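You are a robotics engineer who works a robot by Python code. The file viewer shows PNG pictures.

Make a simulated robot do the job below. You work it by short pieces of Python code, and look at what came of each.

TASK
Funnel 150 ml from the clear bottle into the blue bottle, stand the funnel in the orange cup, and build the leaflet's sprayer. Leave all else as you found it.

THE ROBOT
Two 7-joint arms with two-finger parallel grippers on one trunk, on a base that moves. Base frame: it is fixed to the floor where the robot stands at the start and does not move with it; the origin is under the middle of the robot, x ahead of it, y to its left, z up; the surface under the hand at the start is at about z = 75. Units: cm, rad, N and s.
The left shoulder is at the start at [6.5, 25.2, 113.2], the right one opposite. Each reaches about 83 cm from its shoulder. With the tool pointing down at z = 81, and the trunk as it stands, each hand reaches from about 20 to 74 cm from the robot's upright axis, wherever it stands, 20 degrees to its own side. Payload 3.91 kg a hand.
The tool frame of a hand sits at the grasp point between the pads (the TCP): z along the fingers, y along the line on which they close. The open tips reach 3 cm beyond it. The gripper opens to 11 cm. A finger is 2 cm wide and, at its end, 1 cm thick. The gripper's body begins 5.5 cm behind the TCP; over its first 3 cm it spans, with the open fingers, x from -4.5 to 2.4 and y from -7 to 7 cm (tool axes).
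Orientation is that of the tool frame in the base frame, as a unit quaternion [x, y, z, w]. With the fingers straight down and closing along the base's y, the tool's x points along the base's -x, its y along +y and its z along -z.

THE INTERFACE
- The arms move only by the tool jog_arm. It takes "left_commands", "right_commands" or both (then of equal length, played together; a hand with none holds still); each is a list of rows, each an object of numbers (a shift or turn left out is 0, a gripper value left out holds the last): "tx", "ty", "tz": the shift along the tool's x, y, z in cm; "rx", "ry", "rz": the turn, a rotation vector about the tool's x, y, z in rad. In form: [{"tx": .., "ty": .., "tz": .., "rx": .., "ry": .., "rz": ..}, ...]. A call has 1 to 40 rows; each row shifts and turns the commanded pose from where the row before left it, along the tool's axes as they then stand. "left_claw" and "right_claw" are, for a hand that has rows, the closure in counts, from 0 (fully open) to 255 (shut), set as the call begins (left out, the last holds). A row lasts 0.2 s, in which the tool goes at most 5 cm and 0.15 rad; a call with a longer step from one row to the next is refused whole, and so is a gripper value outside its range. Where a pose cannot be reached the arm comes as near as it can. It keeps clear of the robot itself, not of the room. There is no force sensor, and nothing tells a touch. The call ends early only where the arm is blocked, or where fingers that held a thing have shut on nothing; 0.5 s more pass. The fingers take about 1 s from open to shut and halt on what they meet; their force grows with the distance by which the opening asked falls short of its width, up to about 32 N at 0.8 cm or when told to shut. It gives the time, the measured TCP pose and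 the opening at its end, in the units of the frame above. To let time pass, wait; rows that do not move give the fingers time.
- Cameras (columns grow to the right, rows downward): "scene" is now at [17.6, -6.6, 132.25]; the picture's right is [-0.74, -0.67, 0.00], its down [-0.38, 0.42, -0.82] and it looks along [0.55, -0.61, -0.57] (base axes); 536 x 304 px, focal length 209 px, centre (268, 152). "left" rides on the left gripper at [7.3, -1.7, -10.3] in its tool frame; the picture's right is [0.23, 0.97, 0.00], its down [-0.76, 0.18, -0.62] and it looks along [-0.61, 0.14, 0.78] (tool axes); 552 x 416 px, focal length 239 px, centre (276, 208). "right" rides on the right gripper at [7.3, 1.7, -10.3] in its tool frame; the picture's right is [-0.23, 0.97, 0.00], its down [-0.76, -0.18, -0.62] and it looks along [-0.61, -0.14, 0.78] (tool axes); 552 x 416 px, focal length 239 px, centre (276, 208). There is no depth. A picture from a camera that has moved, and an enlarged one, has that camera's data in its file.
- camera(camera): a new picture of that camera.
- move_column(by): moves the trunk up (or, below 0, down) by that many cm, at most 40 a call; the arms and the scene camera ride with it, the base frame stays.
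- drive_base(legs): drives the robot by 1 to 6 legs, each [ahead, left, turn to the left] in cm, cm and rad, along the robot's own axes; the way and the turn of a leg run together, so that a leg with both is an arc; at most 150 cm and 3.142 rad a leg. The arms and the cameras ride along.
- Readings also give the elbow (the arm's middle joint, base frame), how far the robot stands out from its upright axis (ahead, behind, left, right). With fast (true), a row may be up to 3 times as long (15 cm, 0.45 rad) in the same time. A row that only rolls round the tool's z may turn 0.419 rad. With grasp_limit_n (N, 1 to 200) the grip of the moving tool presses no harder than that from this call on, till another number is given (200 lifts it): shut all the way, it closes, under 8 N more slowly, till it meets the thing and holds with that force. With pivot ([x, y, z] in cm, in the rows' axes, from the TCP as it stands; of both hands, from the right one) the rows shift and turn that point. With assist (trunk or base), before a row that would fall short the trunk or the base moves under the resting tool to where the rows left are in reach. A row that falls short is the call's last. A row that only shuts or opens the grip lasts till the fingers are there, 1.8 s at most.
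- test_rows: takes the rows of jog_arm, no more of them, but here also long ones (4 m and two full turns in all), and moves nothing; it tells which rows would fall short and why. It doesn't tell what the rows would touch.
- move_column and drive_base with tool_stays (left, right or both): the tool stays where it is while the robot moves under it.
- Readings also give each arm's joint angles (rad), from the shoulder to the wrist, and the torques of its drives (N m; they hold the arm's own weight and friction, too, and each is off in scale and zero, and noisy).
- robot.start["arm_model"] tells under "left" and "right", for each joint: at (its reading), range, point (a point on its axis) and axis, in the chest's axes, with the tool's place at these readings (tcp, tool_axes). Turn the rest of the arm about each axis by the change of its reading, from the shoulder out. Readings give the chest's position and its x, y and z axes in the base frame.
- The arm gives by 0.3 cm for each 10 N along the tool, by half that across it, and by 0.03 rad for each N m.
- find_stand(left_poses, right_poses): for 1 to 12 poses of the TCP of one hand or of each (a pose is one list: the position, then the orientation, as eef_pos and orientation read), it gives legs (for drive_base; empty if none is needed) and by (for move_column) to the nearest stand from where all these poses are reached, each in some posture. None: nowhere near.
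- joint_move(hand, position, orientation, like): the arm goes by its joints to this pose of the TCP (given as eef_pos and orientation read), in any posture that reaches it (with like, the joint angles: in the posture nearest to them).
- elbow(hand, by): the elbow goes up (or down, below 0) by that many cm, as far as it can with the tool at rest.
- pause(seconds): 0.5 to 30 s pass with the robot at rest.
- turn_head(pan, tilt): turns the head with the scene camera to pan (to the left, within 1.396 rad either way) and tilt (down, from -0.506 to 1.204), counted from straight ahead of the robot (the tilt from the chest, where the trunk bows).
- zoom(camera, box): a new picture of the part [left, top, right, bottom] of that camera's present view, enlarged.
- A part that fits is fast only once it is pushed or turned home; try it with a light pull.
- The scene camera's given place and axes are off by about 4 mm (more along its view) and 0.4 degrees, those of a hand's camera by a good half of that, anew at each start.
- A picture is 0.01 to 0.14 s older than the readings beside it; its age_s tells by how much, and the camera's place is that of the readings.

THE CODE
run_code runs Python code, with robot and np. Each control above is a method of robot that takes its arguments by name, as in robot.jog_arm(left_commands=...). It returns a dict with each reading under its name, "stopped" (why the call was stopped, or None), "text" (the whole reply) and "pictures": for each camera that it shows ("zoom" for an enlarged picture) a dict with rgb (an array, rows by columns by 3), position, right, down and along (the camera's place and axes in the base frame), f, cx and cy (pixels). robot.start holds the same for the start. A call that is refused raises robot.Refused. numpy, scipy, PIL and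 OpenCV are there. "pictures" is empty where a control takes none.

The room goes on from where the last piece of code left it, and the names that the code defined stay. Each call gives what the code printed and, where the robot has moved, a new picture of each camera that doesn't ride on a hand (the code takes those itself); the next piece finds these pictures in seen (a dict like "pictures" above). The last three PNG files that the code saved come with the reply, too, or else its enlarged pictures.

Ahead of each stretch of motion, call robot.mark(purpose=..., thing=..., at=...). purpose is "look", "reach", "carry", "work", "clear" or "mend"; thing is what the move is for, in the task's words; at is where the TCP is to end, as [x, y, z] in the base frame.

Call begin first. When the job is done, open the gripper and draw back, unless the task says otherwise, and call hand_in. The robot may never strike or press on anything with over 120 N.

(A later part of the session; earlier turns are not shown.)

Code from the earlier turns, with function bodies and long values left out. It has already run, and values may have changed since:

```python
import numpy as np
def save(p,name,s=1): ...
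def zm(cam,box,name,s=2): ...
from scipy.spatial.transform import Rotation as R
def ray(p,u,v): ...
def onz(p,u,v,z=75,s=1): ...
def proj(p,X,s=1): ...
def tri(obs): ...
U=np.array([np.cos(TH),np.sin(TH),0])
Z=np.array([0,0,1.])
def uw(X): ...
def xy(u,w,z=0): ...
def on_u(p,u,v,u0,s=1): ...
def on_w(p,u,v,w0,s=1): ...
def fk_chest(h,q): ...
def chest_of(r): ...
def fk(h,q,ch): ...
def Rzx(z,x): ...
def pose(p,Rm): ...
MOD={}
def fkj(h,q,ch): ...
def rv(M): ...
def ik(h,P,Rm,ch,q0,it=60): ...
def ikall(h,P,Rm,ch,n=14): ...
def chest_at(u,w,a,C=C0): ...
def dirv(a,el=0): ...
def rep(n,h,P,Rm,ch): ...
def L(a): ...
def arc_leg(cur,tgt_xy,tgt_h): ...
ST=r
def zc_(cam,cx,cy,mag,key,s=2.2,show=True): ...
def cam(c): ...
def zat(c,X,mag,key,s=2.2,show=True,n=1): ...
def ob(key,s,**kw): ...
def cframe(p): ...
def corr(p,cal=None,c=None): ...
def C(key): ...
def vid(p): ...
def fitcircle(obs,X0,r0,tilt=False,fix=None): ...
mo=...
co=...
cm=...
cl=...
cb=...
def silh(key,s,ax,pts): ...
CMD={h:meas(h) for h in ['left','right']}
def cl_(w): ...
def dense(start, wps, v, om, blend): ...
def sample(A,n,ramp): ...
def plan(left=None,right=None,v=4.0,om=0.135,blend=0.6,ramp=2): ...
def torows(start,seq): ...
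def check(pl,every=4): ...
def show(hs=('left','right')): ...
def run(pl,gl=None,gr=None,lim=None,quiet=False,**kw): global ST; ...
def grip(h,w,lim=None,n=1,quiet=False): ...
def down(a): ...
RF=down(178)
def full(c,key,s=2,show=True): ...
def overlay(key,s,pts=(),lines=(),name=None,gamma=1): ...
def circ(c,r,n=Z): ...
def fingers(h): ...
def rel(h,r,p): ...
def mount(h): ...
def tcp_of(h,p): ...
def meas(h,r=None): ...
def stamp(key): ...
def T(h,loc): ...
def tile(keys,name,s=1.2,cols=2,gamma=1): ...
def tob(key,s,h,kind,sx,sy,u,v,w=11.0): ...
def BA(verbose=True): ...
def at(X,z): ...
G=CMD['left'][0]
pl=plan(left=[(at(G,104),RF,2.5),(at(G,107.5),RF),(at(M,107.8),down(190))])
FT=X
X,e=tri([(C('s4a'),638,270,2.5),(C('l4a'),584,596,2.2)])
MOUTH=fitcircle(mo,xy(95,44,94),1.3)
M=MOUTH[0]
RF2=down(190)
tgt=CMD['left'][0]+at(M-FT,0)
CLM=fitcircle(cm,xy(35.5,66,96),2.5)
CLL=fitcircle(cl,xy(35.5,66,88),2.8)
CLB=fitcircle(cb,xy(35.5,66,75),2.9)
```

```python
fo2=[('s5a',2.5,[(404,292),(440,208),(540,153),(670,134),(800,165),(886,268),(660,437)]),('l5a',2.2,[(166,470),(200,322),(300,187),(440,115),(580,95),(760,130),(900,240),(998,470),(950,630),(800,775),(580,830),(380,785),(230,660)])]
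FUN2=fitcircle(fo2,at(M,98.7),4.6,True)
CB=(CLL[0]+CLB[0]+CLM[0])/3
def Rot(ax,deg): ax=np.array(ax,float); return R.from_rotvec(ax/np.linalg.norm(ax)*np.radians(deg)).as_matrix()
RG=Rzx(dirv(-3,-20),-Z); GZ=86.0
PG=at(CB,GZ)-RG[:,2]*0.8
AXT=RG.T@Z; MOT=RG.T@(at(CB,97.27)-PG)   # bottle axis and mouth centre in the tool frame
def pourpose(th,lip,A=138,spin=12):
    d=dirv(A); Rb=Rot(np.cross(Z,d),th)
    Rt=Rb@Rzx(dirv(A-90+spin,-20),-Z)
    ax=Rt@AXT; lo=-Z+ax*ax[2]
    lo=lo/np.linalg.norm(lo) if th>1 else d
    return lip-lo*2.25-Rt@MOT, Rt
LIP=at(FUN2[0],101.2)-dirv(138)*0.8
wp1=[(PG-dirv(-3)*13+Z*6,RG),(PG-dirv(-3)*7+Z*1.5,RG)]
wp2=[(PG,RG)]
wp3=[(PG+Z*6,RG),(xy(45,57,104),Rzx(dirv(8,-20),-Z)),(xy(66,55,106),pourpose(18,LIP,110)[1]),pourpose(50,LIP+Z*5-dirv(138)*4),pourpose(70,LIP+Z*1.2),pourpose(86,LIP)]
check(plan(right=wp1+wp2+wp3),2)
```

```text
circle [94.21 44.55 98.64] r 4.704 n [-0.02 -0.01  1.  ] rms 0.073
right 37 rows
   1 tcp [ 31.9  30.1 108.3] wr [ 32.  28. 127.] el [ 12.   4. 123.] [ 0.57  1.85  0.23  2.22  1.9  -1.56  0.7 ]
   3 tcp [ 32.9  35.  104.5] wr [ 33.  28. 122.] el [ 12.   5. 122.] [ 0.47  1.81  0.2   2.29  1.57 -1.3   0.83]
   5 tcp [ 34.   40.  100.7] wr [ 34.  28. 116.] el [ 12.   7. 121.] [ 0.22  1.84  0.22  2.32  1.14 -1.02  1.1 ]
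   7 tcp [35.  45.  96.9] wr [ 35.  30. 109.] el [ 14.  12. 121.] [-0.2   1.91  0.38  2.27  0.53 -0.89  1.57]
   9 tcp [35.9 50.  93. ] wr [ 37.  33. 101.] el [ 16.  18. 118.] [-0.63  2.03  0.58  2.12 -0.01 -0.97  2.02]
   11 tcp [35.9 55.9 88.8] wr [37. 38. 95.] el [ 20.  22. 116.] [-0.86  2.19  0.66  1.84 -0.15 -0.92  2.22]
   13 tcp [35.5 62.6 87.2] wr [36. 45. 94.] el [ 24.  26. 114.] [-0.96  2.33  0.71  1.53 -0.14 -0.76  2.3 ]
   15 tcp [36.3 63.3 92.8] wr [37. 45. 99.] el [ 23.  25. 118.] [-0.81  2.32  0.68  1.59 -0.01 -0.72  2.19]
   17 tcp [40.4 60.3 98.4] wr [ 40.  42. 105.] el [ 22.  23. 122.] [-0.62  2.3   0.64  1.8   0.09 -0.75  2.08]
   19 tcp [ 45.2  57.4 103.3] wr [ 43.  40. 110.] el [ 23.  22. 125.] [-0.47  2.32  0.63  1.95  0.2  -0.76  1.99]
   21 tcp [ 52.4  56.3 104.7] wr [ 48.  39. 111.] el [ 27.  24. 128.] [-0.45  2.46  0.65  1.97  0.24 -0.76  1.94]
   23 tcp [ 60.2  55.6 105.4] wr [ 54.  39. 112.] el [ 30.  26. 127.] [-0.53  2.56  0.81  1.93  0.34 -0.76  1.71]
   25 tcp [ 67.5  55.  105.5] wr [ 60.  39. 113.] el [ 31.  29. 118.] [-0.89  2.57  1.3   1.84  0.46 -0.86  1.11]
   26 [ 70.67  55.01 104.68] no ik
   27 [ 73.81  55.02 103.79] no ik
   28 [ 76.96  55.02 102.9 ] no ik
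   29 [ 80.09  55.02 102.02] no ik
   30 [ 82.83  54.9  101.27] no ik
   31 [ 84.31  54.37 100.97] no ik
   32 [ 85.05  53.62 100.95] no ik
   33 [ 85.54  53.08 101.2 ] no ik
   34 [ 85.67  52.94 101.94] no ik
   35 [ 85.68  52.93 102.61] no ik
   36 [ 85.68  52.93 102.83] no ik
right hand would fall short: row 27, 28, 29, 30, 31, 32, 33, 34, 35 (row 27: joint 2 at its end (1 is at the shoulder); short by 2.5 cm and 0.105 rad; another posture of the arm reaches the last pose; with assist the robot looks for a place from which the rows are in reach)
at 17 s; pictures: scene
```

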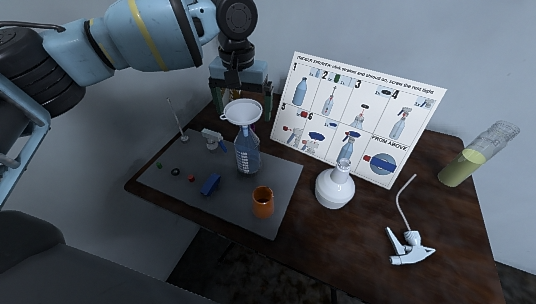

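```python
def CH():
    ch=chest_of(ST); return (ch[0],R.from_matrix(ch[1]).as_matrix())
def margin(h,q): rg=MOD[h]['rng']; return np.minimum(q-rg[:,0],rg[:,1]-q)
def simseq(h,q,seq,ch=None):
    ch=ch or CH(); out=[]
    for p,Rm in seq:
        q,pts=ik(h,p,Rm,ch,q)
        if q is None: return out,False
        out.append((q,pts))
    return out,True
def seqof(start,wps,v=4,om=0.135):
    A,n=dense(start,wps,v,om,0.6); return sample(A,int(np.ceil(n+1)),1)
def jpath(h,q1,n=8,q0=None):
    q0=np.array(ST[h+'_joint angles']) if q0 is None else q0
    for t in np.linspace(0,1,n+1):
        P,Rm,pts,J=fkj(h,q0+(q1-q0)*t,CH()); print('  tcp',uw(P).round(),'cam',uw(P+Rm@[7.3,0,-10.3]).round(),'wr',uw(pts[5]).round(),'el',uw(pts[3]).round(),'z',uw(Rm[:,2]).round(1))
PRE=(PG-dirv(-3)*11+Z*4.5,RG)
sq=seqof(PRE,wp2+wp3)
sol=ikall('right',*PRE,CH(),60); sol=[s for s in sol if s[0][5]<0 and s[0][1]<1.5]; sol.sort(key=lambda s:s[1][3][2])
for q,pts,m in sol:
    o,ok=simseq('right',q,sq); print(q,uw(pts[3]).round(),ok,len(o),o[-1][0] if o else '',uw(o[-1][1][3]).round() if o else '',min(margin('right',x[0]).min() for x in o).round(2) if o else '')
```

```text
[ 0.69  0.07  0.27  1.98  0.14 -0.99 -0.11] [41.  9. 81.] True 26 [ 1.37 -0.08 -0.9   1.51 -0.14 -1.01 -0.83] [51. 25. 94.] 0.3
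[ 0.7   0.05  0.29  1.98  0.14 -1.   -0.14] [42.  9. 81.] True 26 [ 1.36 -0.09 -0.88  1.51 -0.15 -1.   -0.85] [52. 25. 94.] 0.28
[ 0.7   0.03  0.3   1.98  0.14 -1.   -0.16] [43.  9. 81.] True 26 [ 1.35 -0.1  -0.87  1.51 -0.15 -1.   -0.86] [52. 25. 94.] 0.28
[ 0.68  0.11  0.25  1.98  0.14 -0.99 -0.06] [40.  9. 81.] True 26 [ 1.39 -0.06 -0.93  1.51 -0.13 -1.01 -0.79] [51. 26. 95.] 0.32
[ 0.71 -0.    0.33  1.98  0.14 -1.   -0.21] [44.  9. 81.] True 26 [ 1.33 -0.12 -0.83  1.51 -0.17 -1.   -0.9 ] [52. 24. 93.] 0.25
[ 0.65  0.25  0.15  1.98  0.12 -0.97  0.12] [36.  8. 82.] True 26 [ 1.47 -0.01 -1.03  1.51 -0.09 -1.02 -0.67] [49. 27. 96.] 0.38
[ 0.77 -0.14  0.44  1.98  0.15 -1.03 -0.39] [48. 11. 82.] True 26 [ 1.24 -0.2  -0.71  1.51 -0.21 -0.97 -1.05] [55. 22. 92.] 0.13
[ 0.65  0.28  0.12  1.98  0.12 -0.96  0.17] [35.  8. 82.] True 26 [ 1.49  0.   -1.06  1.51 -0.08 -1.02 -0.64] [49. 27. 97.] 0.39
[ 0.64  0.32  0.1   1.98  0.11 -0.96  0.21] [34.  8. 83.] True 26 [ 1.51  0.01 -1.08  1.51 -0.07 -1.03 -0.62] [49. 28. 97.] 0.4
[ 0.64  0.32  0.09  1.98  0.11 -0.96  0.22] [34.  8. 83.] True 26 [ 1.51  0.01 -1.09  1.51 -0.07 -1.03 -0.61] [49. 28. 97.] 0.41
[ 0.81 -0.22  0.52  1.98  0.15 -1.04 -0.51] [51. 11. 83.] True 26 [ 1.19 -0.27 -0.63  1.51 -0.24 -0.95 -1.16] [56. 20. 91.] 0.03
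[ 0.82 -0.24  0.54  1.98  0.15 -1.05 -0.53] [51. 12. 83.] True 26 [ 1.18 -0.29 -0.61  1.51 -0.25 -0.95 -1.18] [57. 20. 91.] 0.0
[ 0.85 -0.28  0.58  1.98  0.15 -1.05 -0.59] [53. 12. 84.] True 26 [ 1.18 -0.28 -0.61  1.51 -0.24 -0.95 -1.18] [57. 20. 91.] 0.01
[ 0.85 -0.28  0.58  1.98  0.15 -1.05 -0.59] [53. 12. 84.] True 26 [ 1.18 -0.28 -0.61  1.51 -0.24 -0.95 -1.18] [57. 20. 91.] 0.01
[ 0.71  0.82 -0.33  1.98  0.03 -0.92  0.89] [21. 10. 91.] True 26 [ 1.76  0.1  -1.4   1.51  0.04 -1.03 -0.28] [ 47.  31. 104.] 0.5
[ 0.74  0.87 -0.38  1.98  0.02 -0.92  0.96] [20. 10. 92.] True 26 [ 1.78  0.1  -1.43  1.51  0.05 -1.03 -0.25] [ 47.  31. 105.] 0.5
[ 0.79  0.94 -0.49  1.98  0.   -0.92  1.07] [18. 11. 94.] True 26 [ 1.82  0.11 -1.48  1.51  0.07 -1.03 -0.2 ] [ 46.  31. 106.] 0.51
[ 0.82  0.97 -0.54  1.98 -0.01 -0.92  1.12] [18. 11. 95.] True 26 [ 1.84  0.11 -1.5   1.51  0.07 -1.03 -0.18] [ 46.  31. 107.] 0.51
[ 0.87  1.01 -0.6   1.98 -0.01 -0.92  1.18] [17. 11. 96.] True 26 [ 1.87  0.11 -1.53  1.51  0.08 -1.02 -0.15] [ 46.  32. 107.] 0.51
[ 0.88  1.02 -0.62  1.98 -0.02 -0.92  1.19] [17. 11. 97.] True 26 [ 1.87  0.11 -1.54  1.51  0.09 -1.02 -0.14] [ 46.  32. 107.] 0.51
[ 0.96  1.07 -0.73  1.98 -0.03 -0.92  1.28] [17. 12. 98.] True 26 [ 1.91  0.11 -1.59  1.51  0.1  -1.02 -0.09] [ 46.  32. 109.] 0.51
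[ 0.98  1.08 -0.77  1.98 -0.03 -0.92  1.3 ] [16. 12. 99.] True 26 [ 1.92  0.11 -1.6   1.51  0.11 -1.02 -0.08] [ 46.  32. 109.] 0.51
[ 1.05  1.11 -0.87  1.98 -0.04 -0.92  1.36] [ 16.  13. 100.] True 26 [ 1.96  0.11 -1.65  1.51  0.12 -1.01 -0.03] [ 47.  32. 110.] 0.51
[ 1.15  1.14 -0.99  1.98 -0.05 -0.92  1.43] [ 16.  13. 102.] True 26 [ 2.01  0.1  -1.71  1.51  0.14 -1.01  0.03] [ 47.  32. 112.] 0.5
[ 1.3   1.17 -1.18  1.98 -0.06 -0.93  1.52] [ 15.  14. 104.] True 26 [ 2.09  0.09 -1.81  1.51  0.17 -0.99  0.13] [ 47.  32. 114.] 0.49
[ 1.57  1.2  -1.51  1.98 -0.08 -0.93  1.66] [ 15.  15. 107.] True 26 [ 2.25  0.03 -2.01  1.51  0.23 -0.96  0.35] [ 49.  31. 119.] 0.43
[ 1.79  1.19 -1.77  1.98 -0.09 -0.94  1.77] [ 15.  16. 109.] True 26 [ 2.38 -0.05 -2.19  1.51  0.28 -0.91  0.55] [ 51.  30. 123.] 0.35
[ 2.3   1.07 -2.41  1.98 -0.13 -0.97  2.09] [ 17.  20. 115.] True 26 [ 2.63 -0.31 -2.56  1.51  0.35 -0.79  1.03] [ 58.  25. 128.] 0.01
at 17 s; pictures: none, as the robot has not moved
```

```python
qpre=np.array([1.15,1.14,-0.99,1.98,-0.05,-0.92,1.43]); jpath('right',qpre,5)
P0=CMD['left'][0]
pl=plan(left=[(at(P0,105.5),RF2),(xy(108,43,108),RF2)]); check(pl,3)
run(pl)
def jmove(h,P,Rm,like):
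    global ST
    r=robot.joint_move(hand=h,position=[float(a) for a in P],orientation=[float(a) for a in R.from_matrix(Rm).as_quat()],like=[float(a) for a in like]); ST=r; CMD[h]=(np.array(P,float),Rm)
    print([l for l in r['text'].split('\n') if l.split(':')[0] not in robot.start],r['stopped'],r['time_s']); show([h])
robot.mark(purpose='reach',thing='clear bottle',at=L(PG))
jmove('right',*PRE,qpre)
full('right','R6'); full('left','L6'); zat('scene',xy(35.5,58,86),3,'s6a',2.5)
```

```text
tcp [ 31.  28. 110.] cam [ 31.  20. 121.] wr [ 31.  28. 129.] el [ 12.   4. 125.] z [ 0.  0. -1.]
  tcp [ 26.  34. 105.] cam [ 28.  25. 113.] wr [ 28.  30. 123.] el [ 11.   4. 119.] z [-0.1  0.2 -1. ]
  tcp [ 23.  40. 100.] cam [ 27.  29. 105.] wr [ 26.  32. 116.] el [ 11.   5. 114.] z [-0.2  0.4 -0.9]
  tcp [23. 45. 95.] cam [27. 34. 98.] wr [ 28.  33. 109.] el [ 11.   7. 109.] z [-0.2  0.6 -0.7]
  tcp [28. 50. 92.] cam [31. 38. 92.] wr [ 32.  35. 103.] el [ 13.  10. 105.] z [-0.2  0.8 -0.5]
  tcp [36. 53. 91.] cam [37. 41. 87.] wr [37. 35. 97.] el [ 16.  13. 102.] z [-0.   0.9 -0.3]
left 7 rows
   2 tcp [ 96.5  44.1 105.8] wr [ 97.  44. 125.] el [114.  19. 118.] [ 2.21  0.63 -1.47  1.44  1.67 -1.78  0.89]
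   5 tcp [107.   43.1 107.8] wr [107.  43. 127.] el [118.  15. 118.] [ 2.24  0.8  -1.46  1.37  1.66 -1.84  0.65]
   6 tcp [108.  43. 108.] wr [108.  43. 127.] el [118.  15. 118.] [ 2.25  0.82 -1.46  1.36  1.66 -1.85  0.63]
every row is in reach
NOTE ["left joints allow a turn about the tool's z of: [3.491, -2.269]"]
t 19.0 chest [ 68.37  -5.67 114.18]
left tcp [107.96  43.01 107.93] err [-0.04  0.01 -0.07] rot [-0.05 -0.15 -0.26] grip 11.0 el [118.  15. 119.] q [ 2.24  0.82 -1.46  1.36  1.65 -1.85  0.62] tq [17.04, -2.35, 8.85, 0.02, -0.24, -0.32, 0.02]
[] None 22.6
right tcp [36.03 53.01 90.71] err [-0.02  0.04 -0.06] rot [-0.01  0.19  0.03] grip 10.99 el [ 16.  13. 101.] q [ 1.09  1.12 -0.91  1.98 -0.04 -0.92  1.39] tq [11.41, 9.71, 8.77, 3.34, -0.51, 0.1, 0.06]
at 23 s; pictures: scene, R6.png, L6.png, s6a.png
```

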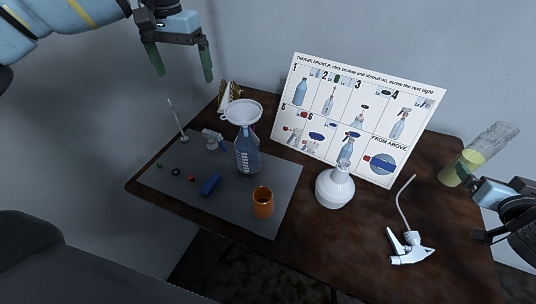

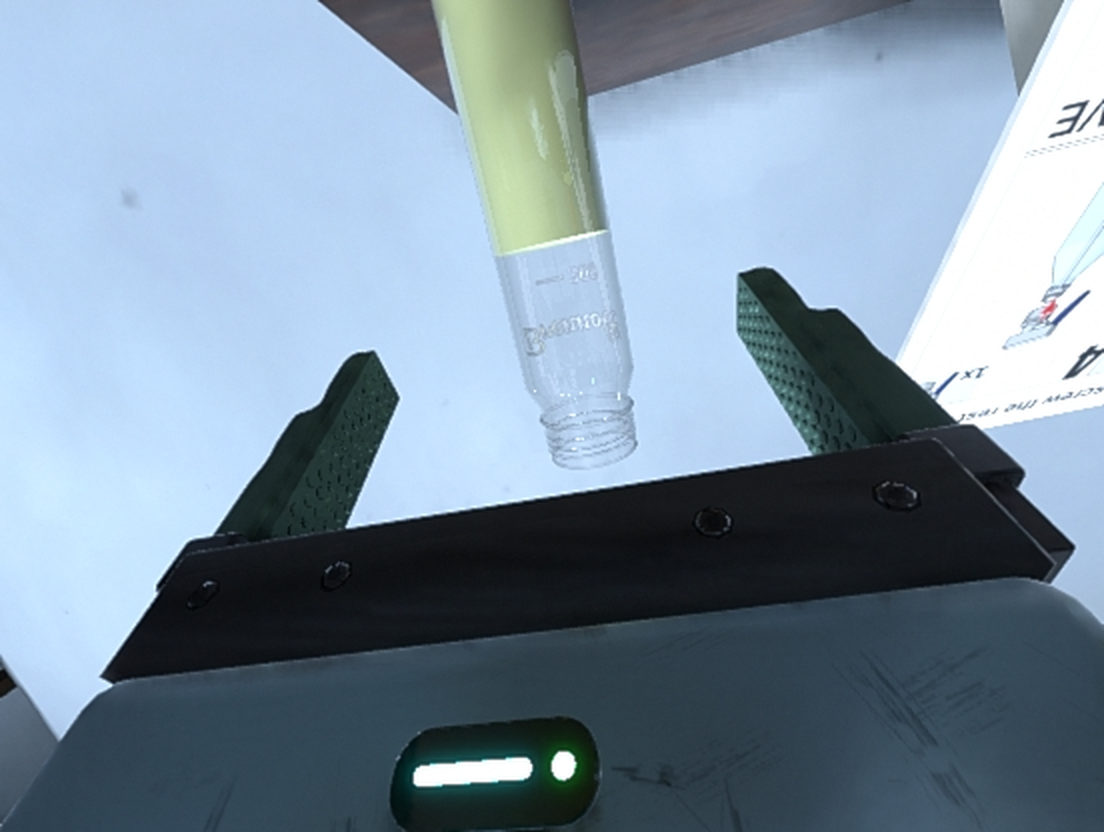

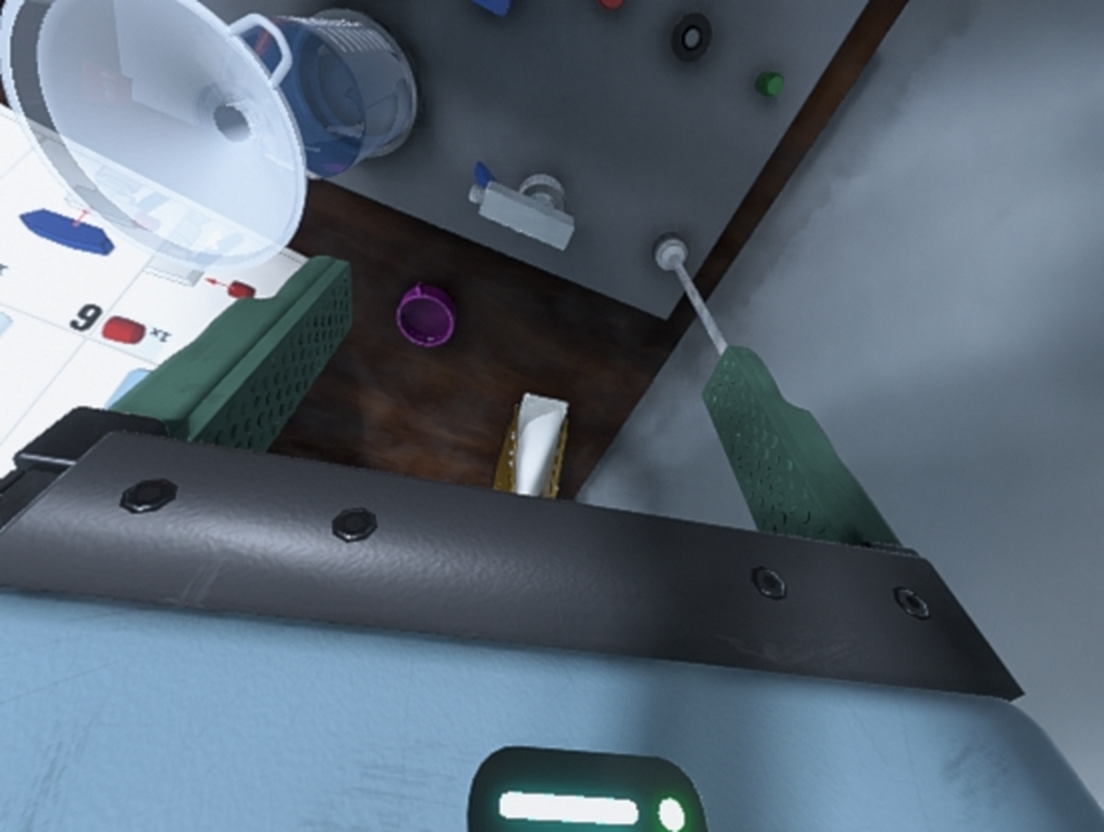

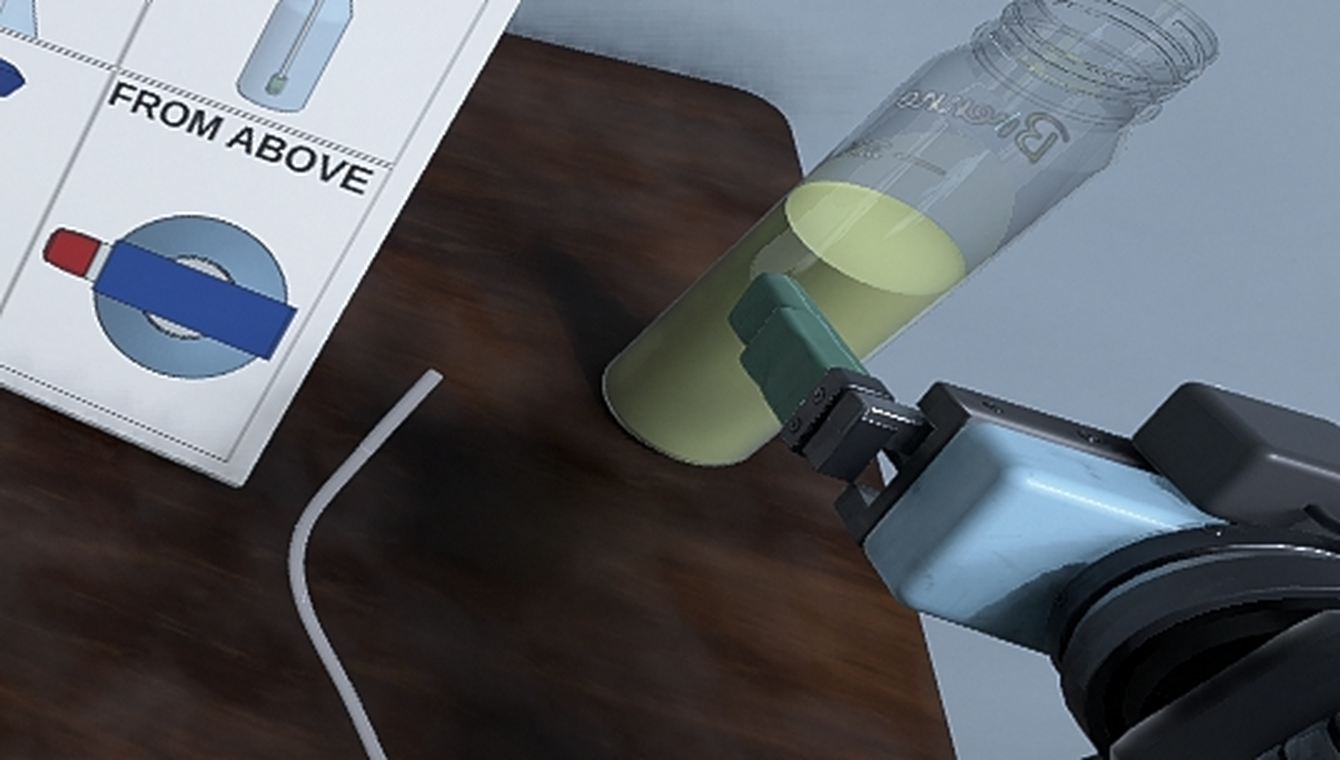

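```python
zat('right',at(CB,91),2.4,'r6a',show=False,n=2)
overlay('r6a',2.2,lines=[circ(at(CB,z),r) for z,r in [(86.72,2.74),(97.27,2.35),(93.1,2.78),(94.5,2.3)]],gamma=2)
zat('left',xy(115,34,77),4.5,'l6a',n=3); zat('left',xy(115,46,80),3.6,'l6b',n=3)
```

```text
at 23 s; pictures: r6a.png, l6a.png, l6b.png
```

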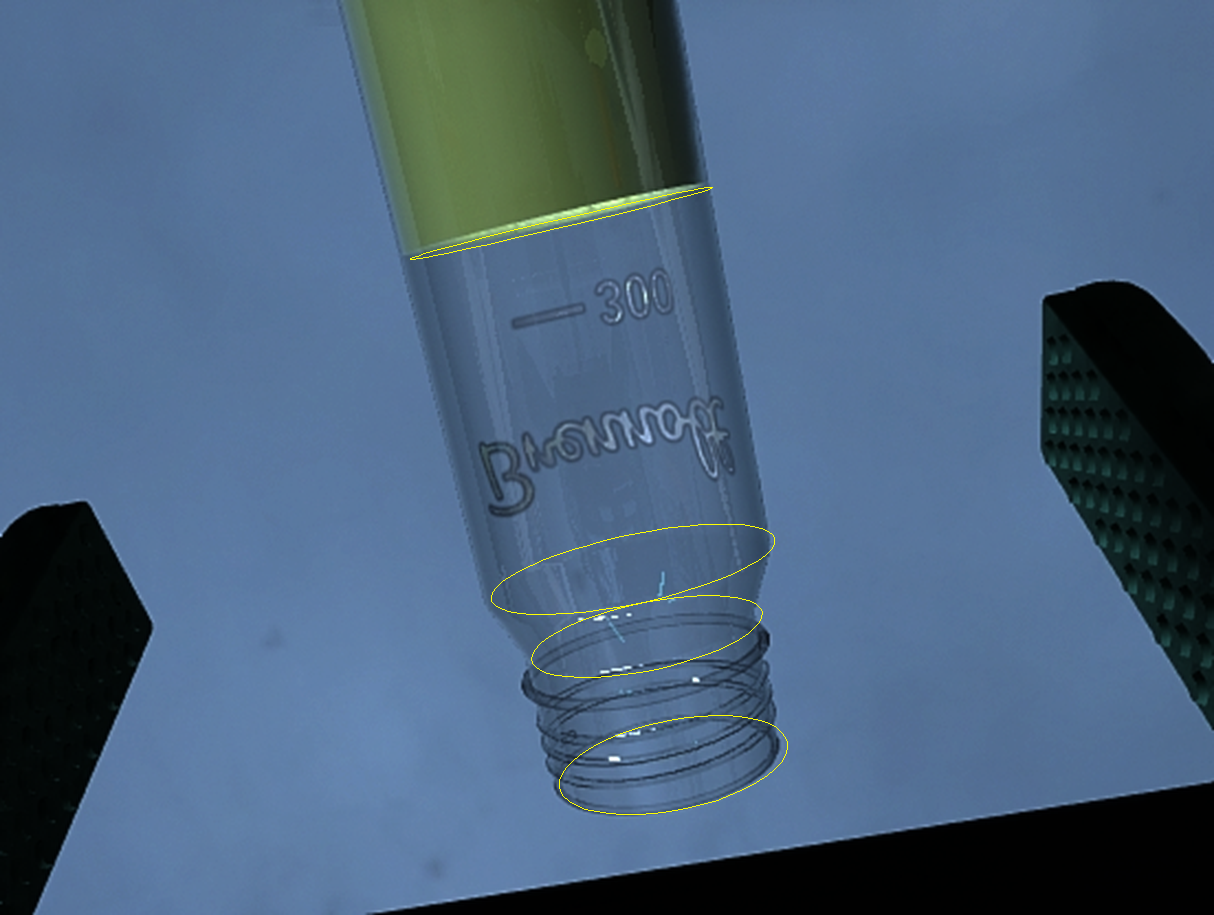

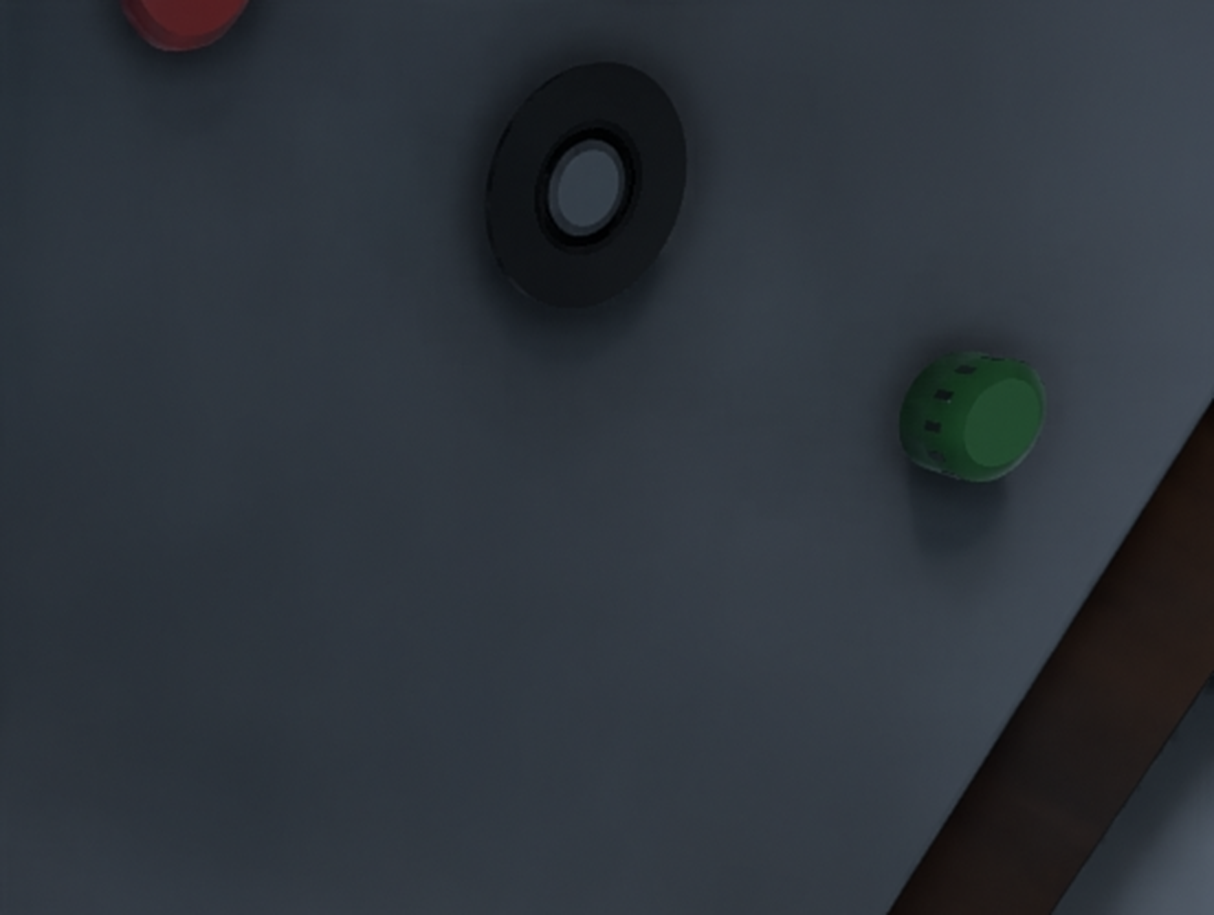

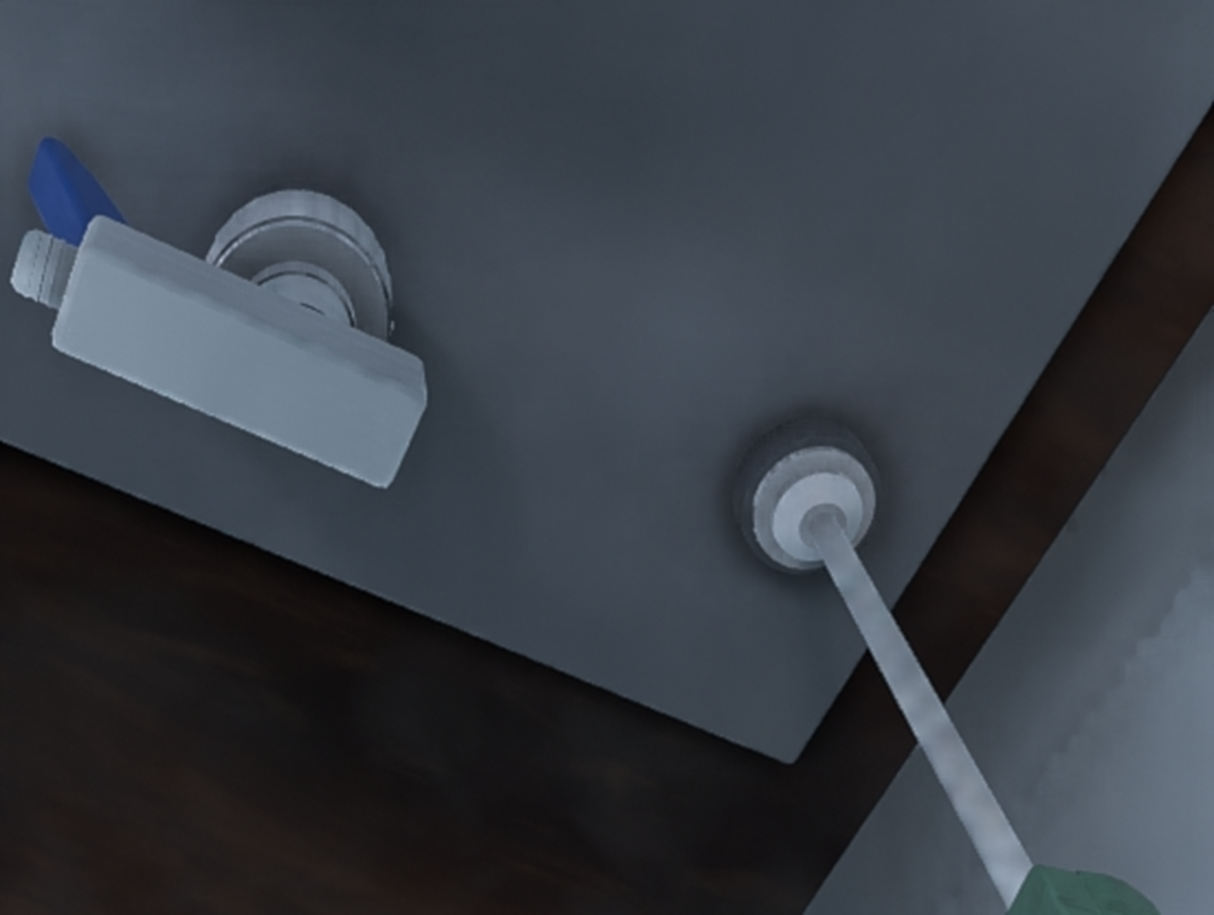

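```python
ob('l6a',2.2,peg=(588,189),strn=(1002,422)); ob('l6b',2.2,matBL=(793,766),tubebase=(824,526))
print('300 mark',uw(on_w(C('r6a'),583,309,64.7+2.74,2.2)))
CB=CB-U*0.1; PG=at(CB,GZ)-RG[:,2]*0.8
pl=plan(right=[(PG-dirv(-3)*4+Z*0.6,RG),(PG,RG,2.5)],v=3.2); run(pl)
grip('right',0,lim=30)
zat('scene',at(CB,86),3.6,'s7a',2.5,show=False); overlay('s7a',2.5,lines=[circ(at(CB,z),r) for z,r in [(86.66,2.74),(97.27,2.35),(75.5,2.7)]])
```

```text
300 mark [35.21 67.44 88.33]
NOTE ["right joints allow a turn about the tool's z of: [4.014, -5.411]"]
t 24.4 chest [ 68.38  -5.74 114.09]
right tcp [35.51 63.87 86.23] err [ 0.14 -0.08 -0.05] rot [-0.04  0.21  0.05] grip 10.99 el [22. 19. 97.] q [ 1.25  0.85 -0.96  1.45 -0.04 -0.65  1.27] tq [16.58, 7.51, 8.22, 3.34, -0.3, 0.3, 0.06]
NOTE ["right joints allow a turn about the tool's z of: [4.014, -5.411]"]
t 25.6 chest [ 68.39  -5.74 114.09]
right tcp [35.51 63.88 86.23] err [ 0.13 -0.07 -0.05] rot [-0.05  0.24  0.04] grip 5.47 el [22. 19. 97.] q [ 1.25  0.85 -0.96  1.45 -0.04 -0.65  1.27] tq [16.04, 7.84, 8.07, 3.65, -0.32, 0.29, 0.1]
at 26 s; pictures: scene, s7a.png
```

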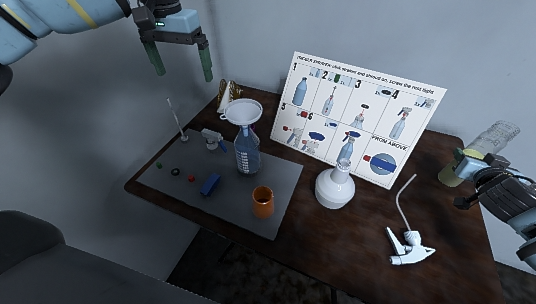

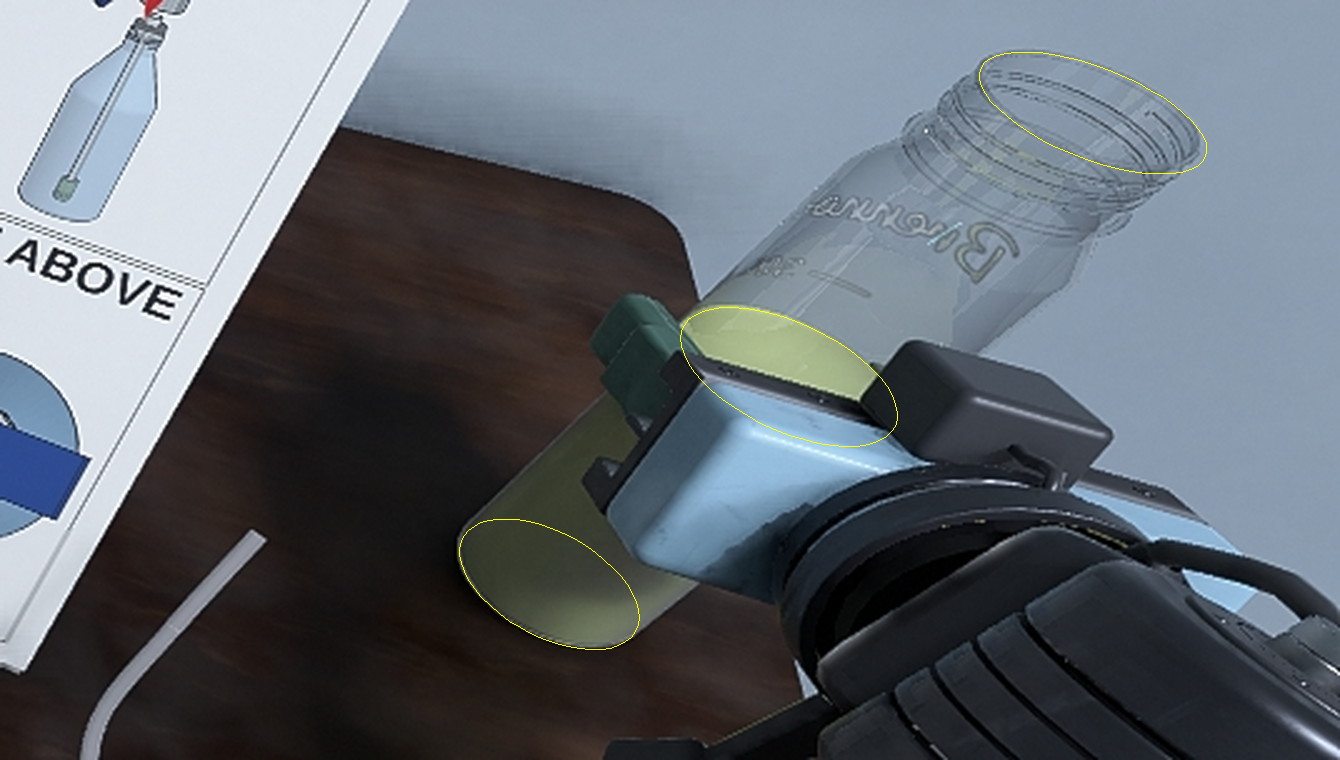

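```python
hs=np.linspace(0,21.77,800); rs=np.interp(hs,[0,0.25,17.6,19.0,21.77],[2.55,2.73,2.73,2.2,2.2]); dh=hs[1]-hs[0]
def vol(th,head=0):
    t=np.radians(th); x=-2.2+((21.77-hs)*np.cos(t)+head)/np.sin(t); x=np.clip(x,-rs,rs)
    return np.sum(rs**2*np.arccos(-x/rs)+x*np.sqrt(rs**2-x**2))*dh
V0=np.sum(np.pi*rs[hs<86.66-75.5]**2)*dh; print(V0)
for th in [66,70,74,76,77,78,80,82,83,84,85,86,87]: print(th,round(vol(th)),round(V0-vol(th)))
PGm,RGm=meas('right'); AXT=RGm.T@Z; MOT=RGm.T@(at(CB+U*0.13,97.27)-PGm)
LIP=at(FUN2[0],101.2)-dirv(138)*0.8
wp3=[(PG+Z*7,RG,2.5),(xy(45,58,104),Rzx(dirv(8,-20),-Z)),(xy(66,55.5,106.5),pourpose(16,LIP,110)[1]),pourpose(45,LIP+Z*6.5-dirv(138)*4),pourpose(66,LIP+Z*1.8)]
pl=plan(right=wp3,v=3.3,om=0.1,blend=1.2,ramp=4); check(pl,2)
def bottle_clear(P,Rm):
    ax=Rm@AXT; m=P+Rm@MOT; rim=np.array(circ(FUN2[0],4.7)+circ(at(M,88),3.6)+circ(xy(67.7,45,91.2),1.5)); s=np.clip((m-rim)@ax,0,22); rr=np.interp(s,[0,2.7,4.1,22],[2.55,2.55,2.8,2.8])
    d=rim-(m-s[:,None]*ax); al=d@ax; rad=np.linalg.norm(d-al[:,None]*ax,axis=1)
    return np.min(np.hypot(np.maximum(rad-rr,0),al))
print([round(bottle_clear(*s),1) for s in pl['right']]); print([round(bottle_clear(*pourpose(t,LIP)),1) for t in (70,75,78,85)])
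```

```text
261.14085351228795
66 385 -124
70 359 -98
74 322 -61
76 295 -34
77 279 -17
78 260 1
80 218 43
82 175 87
83 153 108
84 131 130
85 110 151
86 90 172
87 70 191
right 29 rows
   1 tcp [35.4 63.9 87.5] wr [36. 46. 94.] el [22. 19. 98.] [ 1.27  0.87 -0.97  1.47 -0.   -0.67  1.25]
   3 tcp [35.7 63.7 91.2] wr [37. 46. 98.] el [ 21.  19. 100.] [ 1.33  0.91 -0.98  1.54  0.09 -0.73  1.19]
   5 tcp [37.9 62.4 95.9] wr [ 38.  45. 102.] el [ 20.  19. 102.] [ 1.39  0.95 -0.99  1.68  0.2  -0.81  1.12]
   7 tcp [ 41.8  60.1 100.3] wr [ 40.  42. 107.] el [ 20.  20. 103.] [ 1.46  0.97 -0.99  1.82  0.3  -0.9   1.06]
   9 tcp [ 46.6  58.1 103.5] wr [ 44.  41. 110.] el [ 20.  21. 104.] [ 1.54  0.94 -1.01  1.91  0.37 -0.98  0.99]
   11 tcp [ 52.6  57.1 104.9] wr [ 48.  40. 111.] el [ 23.  24. 104.] [ 1.6   0.84 -1.05  1.93  0.4  -1.03  0.89]
   13 tcp [ 59.   56.3 105.6] wr [ 53.  40. 112.] el [ 26.  26. 105.] [ 1.67  0.73 -1.11  1.91  0.43 -1.06  0.78]
   15 tcp [ 65.1  55.7 106. ] wr [ 58.  40. 113.] el [ 30.  28. 105.] [ 1.73  0.61 -1.17  1.85  0.45 -1.05  0.67]
   17 tcp [ 70.6  55.3 105.2] wr [ 62.  40. 112.] el [ 33.  30. 106.] [ 1.77  0.5  -1.25  1.78  0.45 -0.99  0.55]
   19 tcp [ 75.7  55.1 103.9] wr [ 66.  40. 111.] el [ 37.  31. 106.] [ 1.81  0.4  -1.33  1.68  0.44 -0.91  0.42]
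   21 tcp [ 80.6  54.8 102.6] wr [ 70.  41. 110.] el [ 40.  31. 107.] [ 1.85  0.29 -1.41  1.56  0.45 -0.82  0.28]
   23 tcp [ 83.9  54.2 101.6] wr [ 73.  41. 109.] el [ 43.  32. 108.] [ 1.88  0.21 -1.48  1.49  0.41 -0.8   0.19]
   25 tcp [ 85.2  53.4 101. ] wr [ 75.  39. 108.] el [ 45.  32. 108.] [ 1.89  0.16 -1.54  1.49  0.31 -0.86  0.15]
   27 tcp [ 85.6  52.9 100.8] wr [ 76.  38. 107.] el [ 45.  32. 108.] [ 1.9   0.14 -1.57  1.5   0.25 -0.9   0.13]
   28 tcp [ 85.7  52.8 100.8] wr [ 76.  38. 107.] el [ 45.  32. 108.] [ 1.9   0.14 -1.58  1.5   0.24 -0.91  0.13]
every row is in reach
[np.float64(33.6), np.float64(33.6), np.float64(33.5), np.float64(33.2), np.float64(32.3), np.float64(30.6), np.float64(28.4), np.float64(26.1), np.float64(23.7), np.float64(21.3), np.float64(18.9), np.float64(16.6), np.float64(14.5), np.float64(12.5), np.float64(11.0), np.float64(10.0), np.float64(9.5), np.float64(9.5), np.float64(10.0), np.float64(10.9), np.float64(11.3), np.float64(8.9), np.float64(6.9), np.float64(5.3), np.float64(4.1), np.float64(3.1), np.float64(2.4), np.float64(2.0), np.float64(1.9)]
[np.float64(0.5), np.float64(0.9), np.float64(1.2), np.float64(1.7)]
at 26 s; pictures: scene
```

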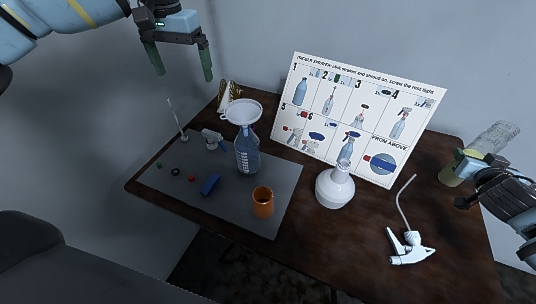

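```python
robot.mark(purpose='carry',thing='clear bottle',at=L(wp3[-1][0]))
run(pl)
def bottle_lines():
    P,Rm=meas('right'); ax=Rm@AXT; m=P+Rm@MOT; print('tilt',np.degrees(np.arccos(ax[2])).round(2))
    return [circ(m-ax*s,r,ax) for s,r in [(0,2.35),(4.15,2.78),(21.77,2.7)]]
zat('scene',xy(87,50,99),2.8,'s8a',2.5,show=False); overlay('s8a',2.5,lines=bottle_lines())
zat('left',at(M,101),2.6,'l8a',show=False); overlay('l8a',2.2,lines=bottle_lines())
zat('scene',at(M,81),6,'s8b',2.5,n=3)
```

```text
NOTE ["right joints allow a turn about the tool's z of: [2.793, -2.269]"]
t 32.1 chest [ 68.39  -5.71 114.09]
right tcp [ 85.67  52.86 100.62] err [ 0.01  0.01 -0.15] rot [-0.11  0.05 -0.01] grip 5.47 el [ 46.  32. 108.] q [ 1.9   0.14 -1.58  1.5   0.24 -0.91  0.13] tq [21.34, -0.45, 10.75, 1.32, -1.08, 0.36, 0.01]
tilt 66.28
tilt 66.28
at 32 s; pictures: scene, s8a.png, l8a.png, s8b.png
```

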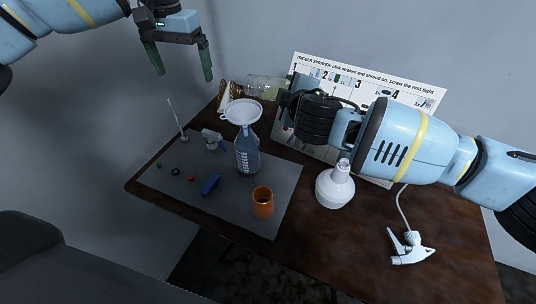

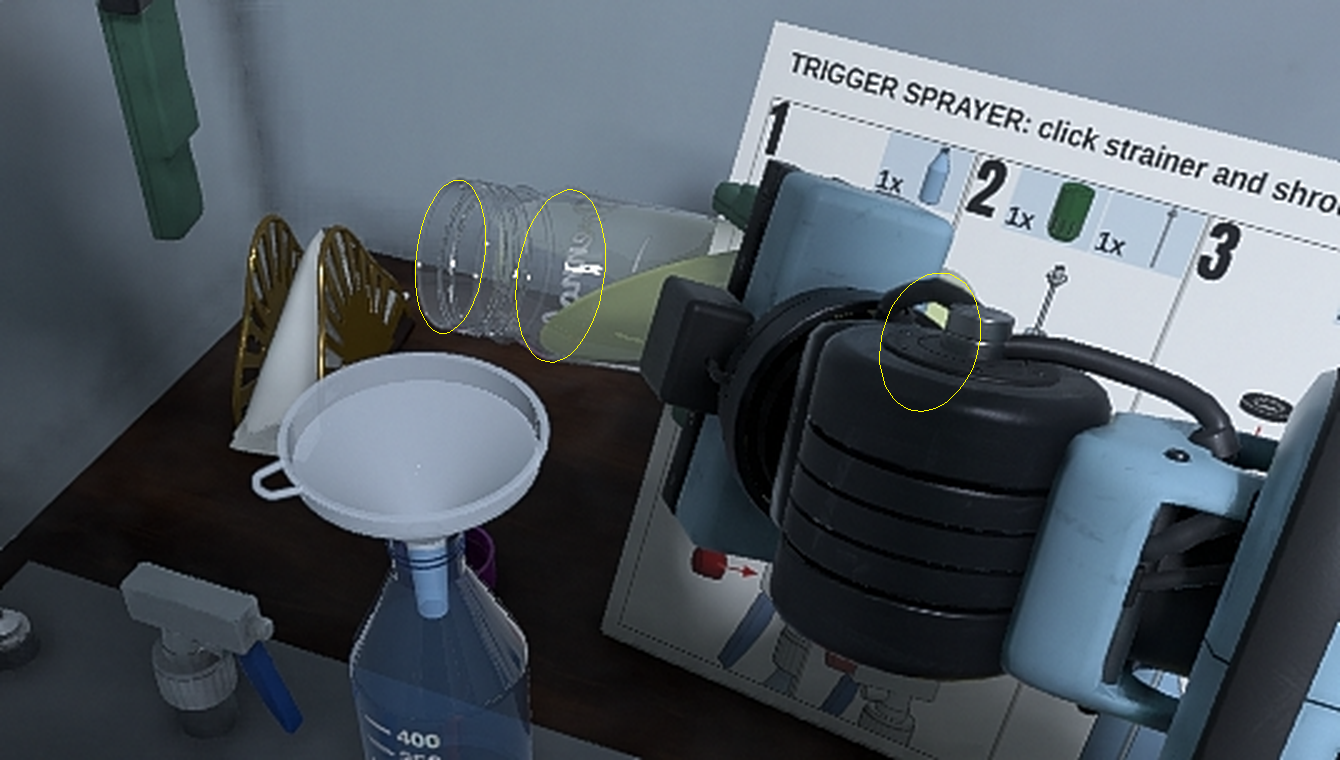

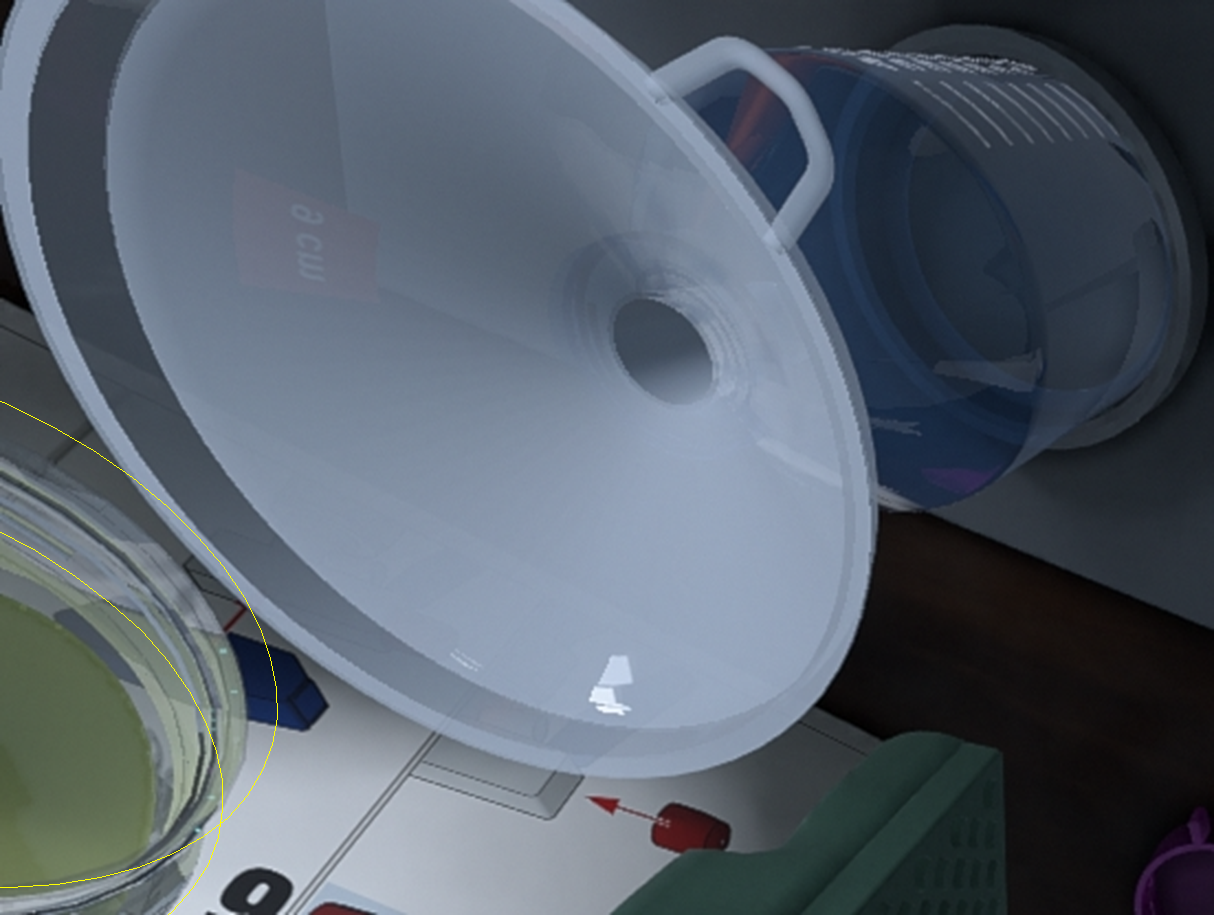

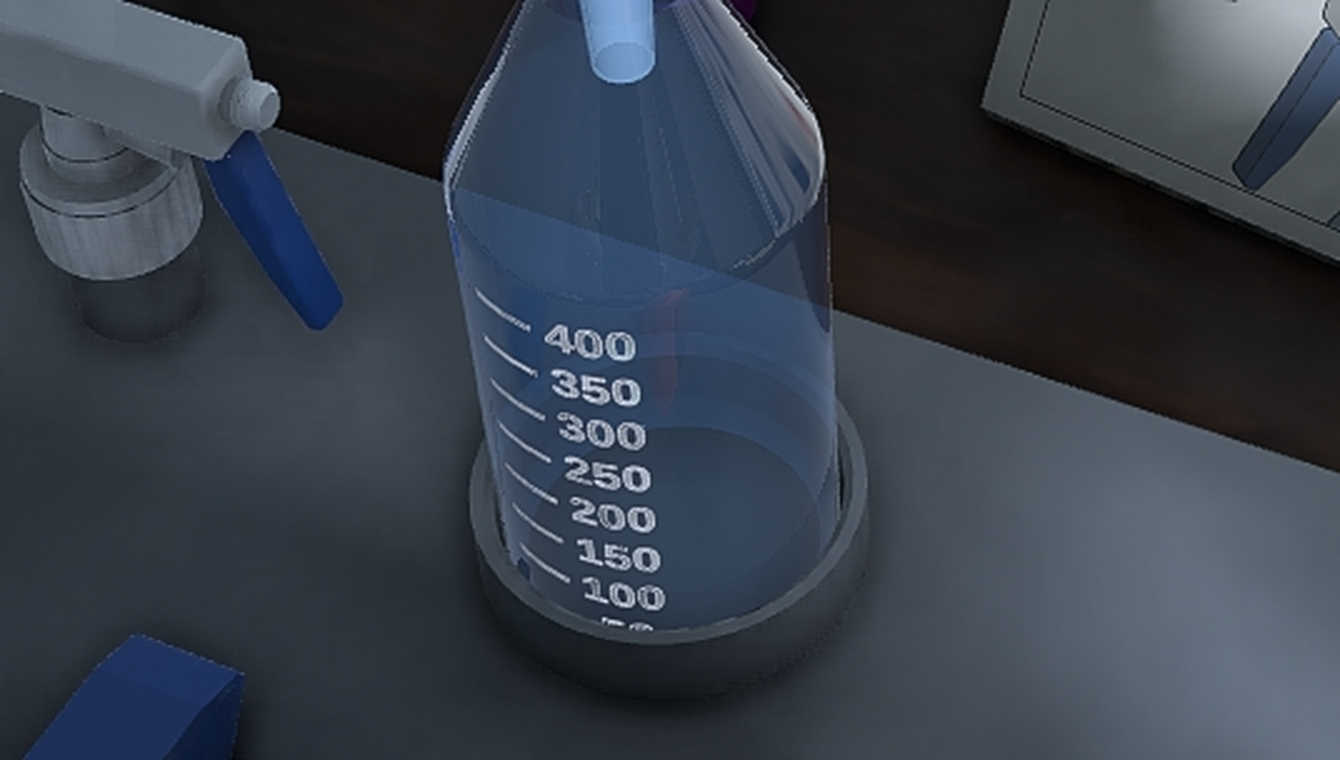

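```python
def oncyl(key,s,u,v,c,r,far=False):
    o,d=ray(C(key),u/s,v/s); a=d[:2]@d[:2]; b=2*(o[:2]-c[:2])@d[:2]; cc=np.sum((o[:2]-c[:2])**2)-r**2; t=(-b+(1 if far else -1)*np.sqrt(b*b-4*a*cc))/2/a; return o+d*t
mk=[oncyl('s8b',2.5,u,v,M,3.6)[2] for u,v in [(530,329),(536,375),(544,418),(550,461),(556,502),(562,541),(568,581)]]; LV=np.polyfit([400,350,300,250,200,150,100],mk,1); print(np.array(mk),LV*[100,1])
def pp(th): return pourpose(th,LIP+Z*np.interp(th,[66,77,85],[1.8,0.1,-0.2]))
robot.mark(purpose='work',thing='clear bottle',at=L(pp(85)[0]))
ths=[66.6,67.8,69.4,71,72.6,74,75.2,76.2,77,77.6,78.1,78.5]+list(np.linspace(78.8,82.7,18))
run({'right':[pp(t) for t in ths]})
def level(key,mls=(100,150)):
    zat('scene',at(M,81),6,key,2.5,n=1,show=False); overlay(key,2.5,lines=[circ(at(M,np.polyval(LV,m)),3.5)[k:k+2] for m in mls for k in range(0,48,3)])
level('p1'); zat('scene',at(M,98),4,'p1b',2.5); bottle_lines()
```

```text
[86.64 85.32 84.08 82.77 81.48 80.22 78.88] [ 2.58 76.32]
NOTE ["right joints allow a turn about the tool's z of: [2.967, -1.92]"]
t 38.2 chest [ 68.37  -5.71 114.13]
right tcp [ 85.57  53.   101.83] err [ 0.02  0.02 -0.3 ] rot [ 0.06  0.17 -0.08] grip 5.47 el [ 47.  32. 110.] q [ 1.96  0.11 -1.67  1.5   0.13 -0.99  0.04] tq [21.53, 0.04, 10.4, 0.55, -0.96, -0.05, 0.02]
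tilt 82.78
at 39 s; pictures: scene, p1.png, p1b.png
```

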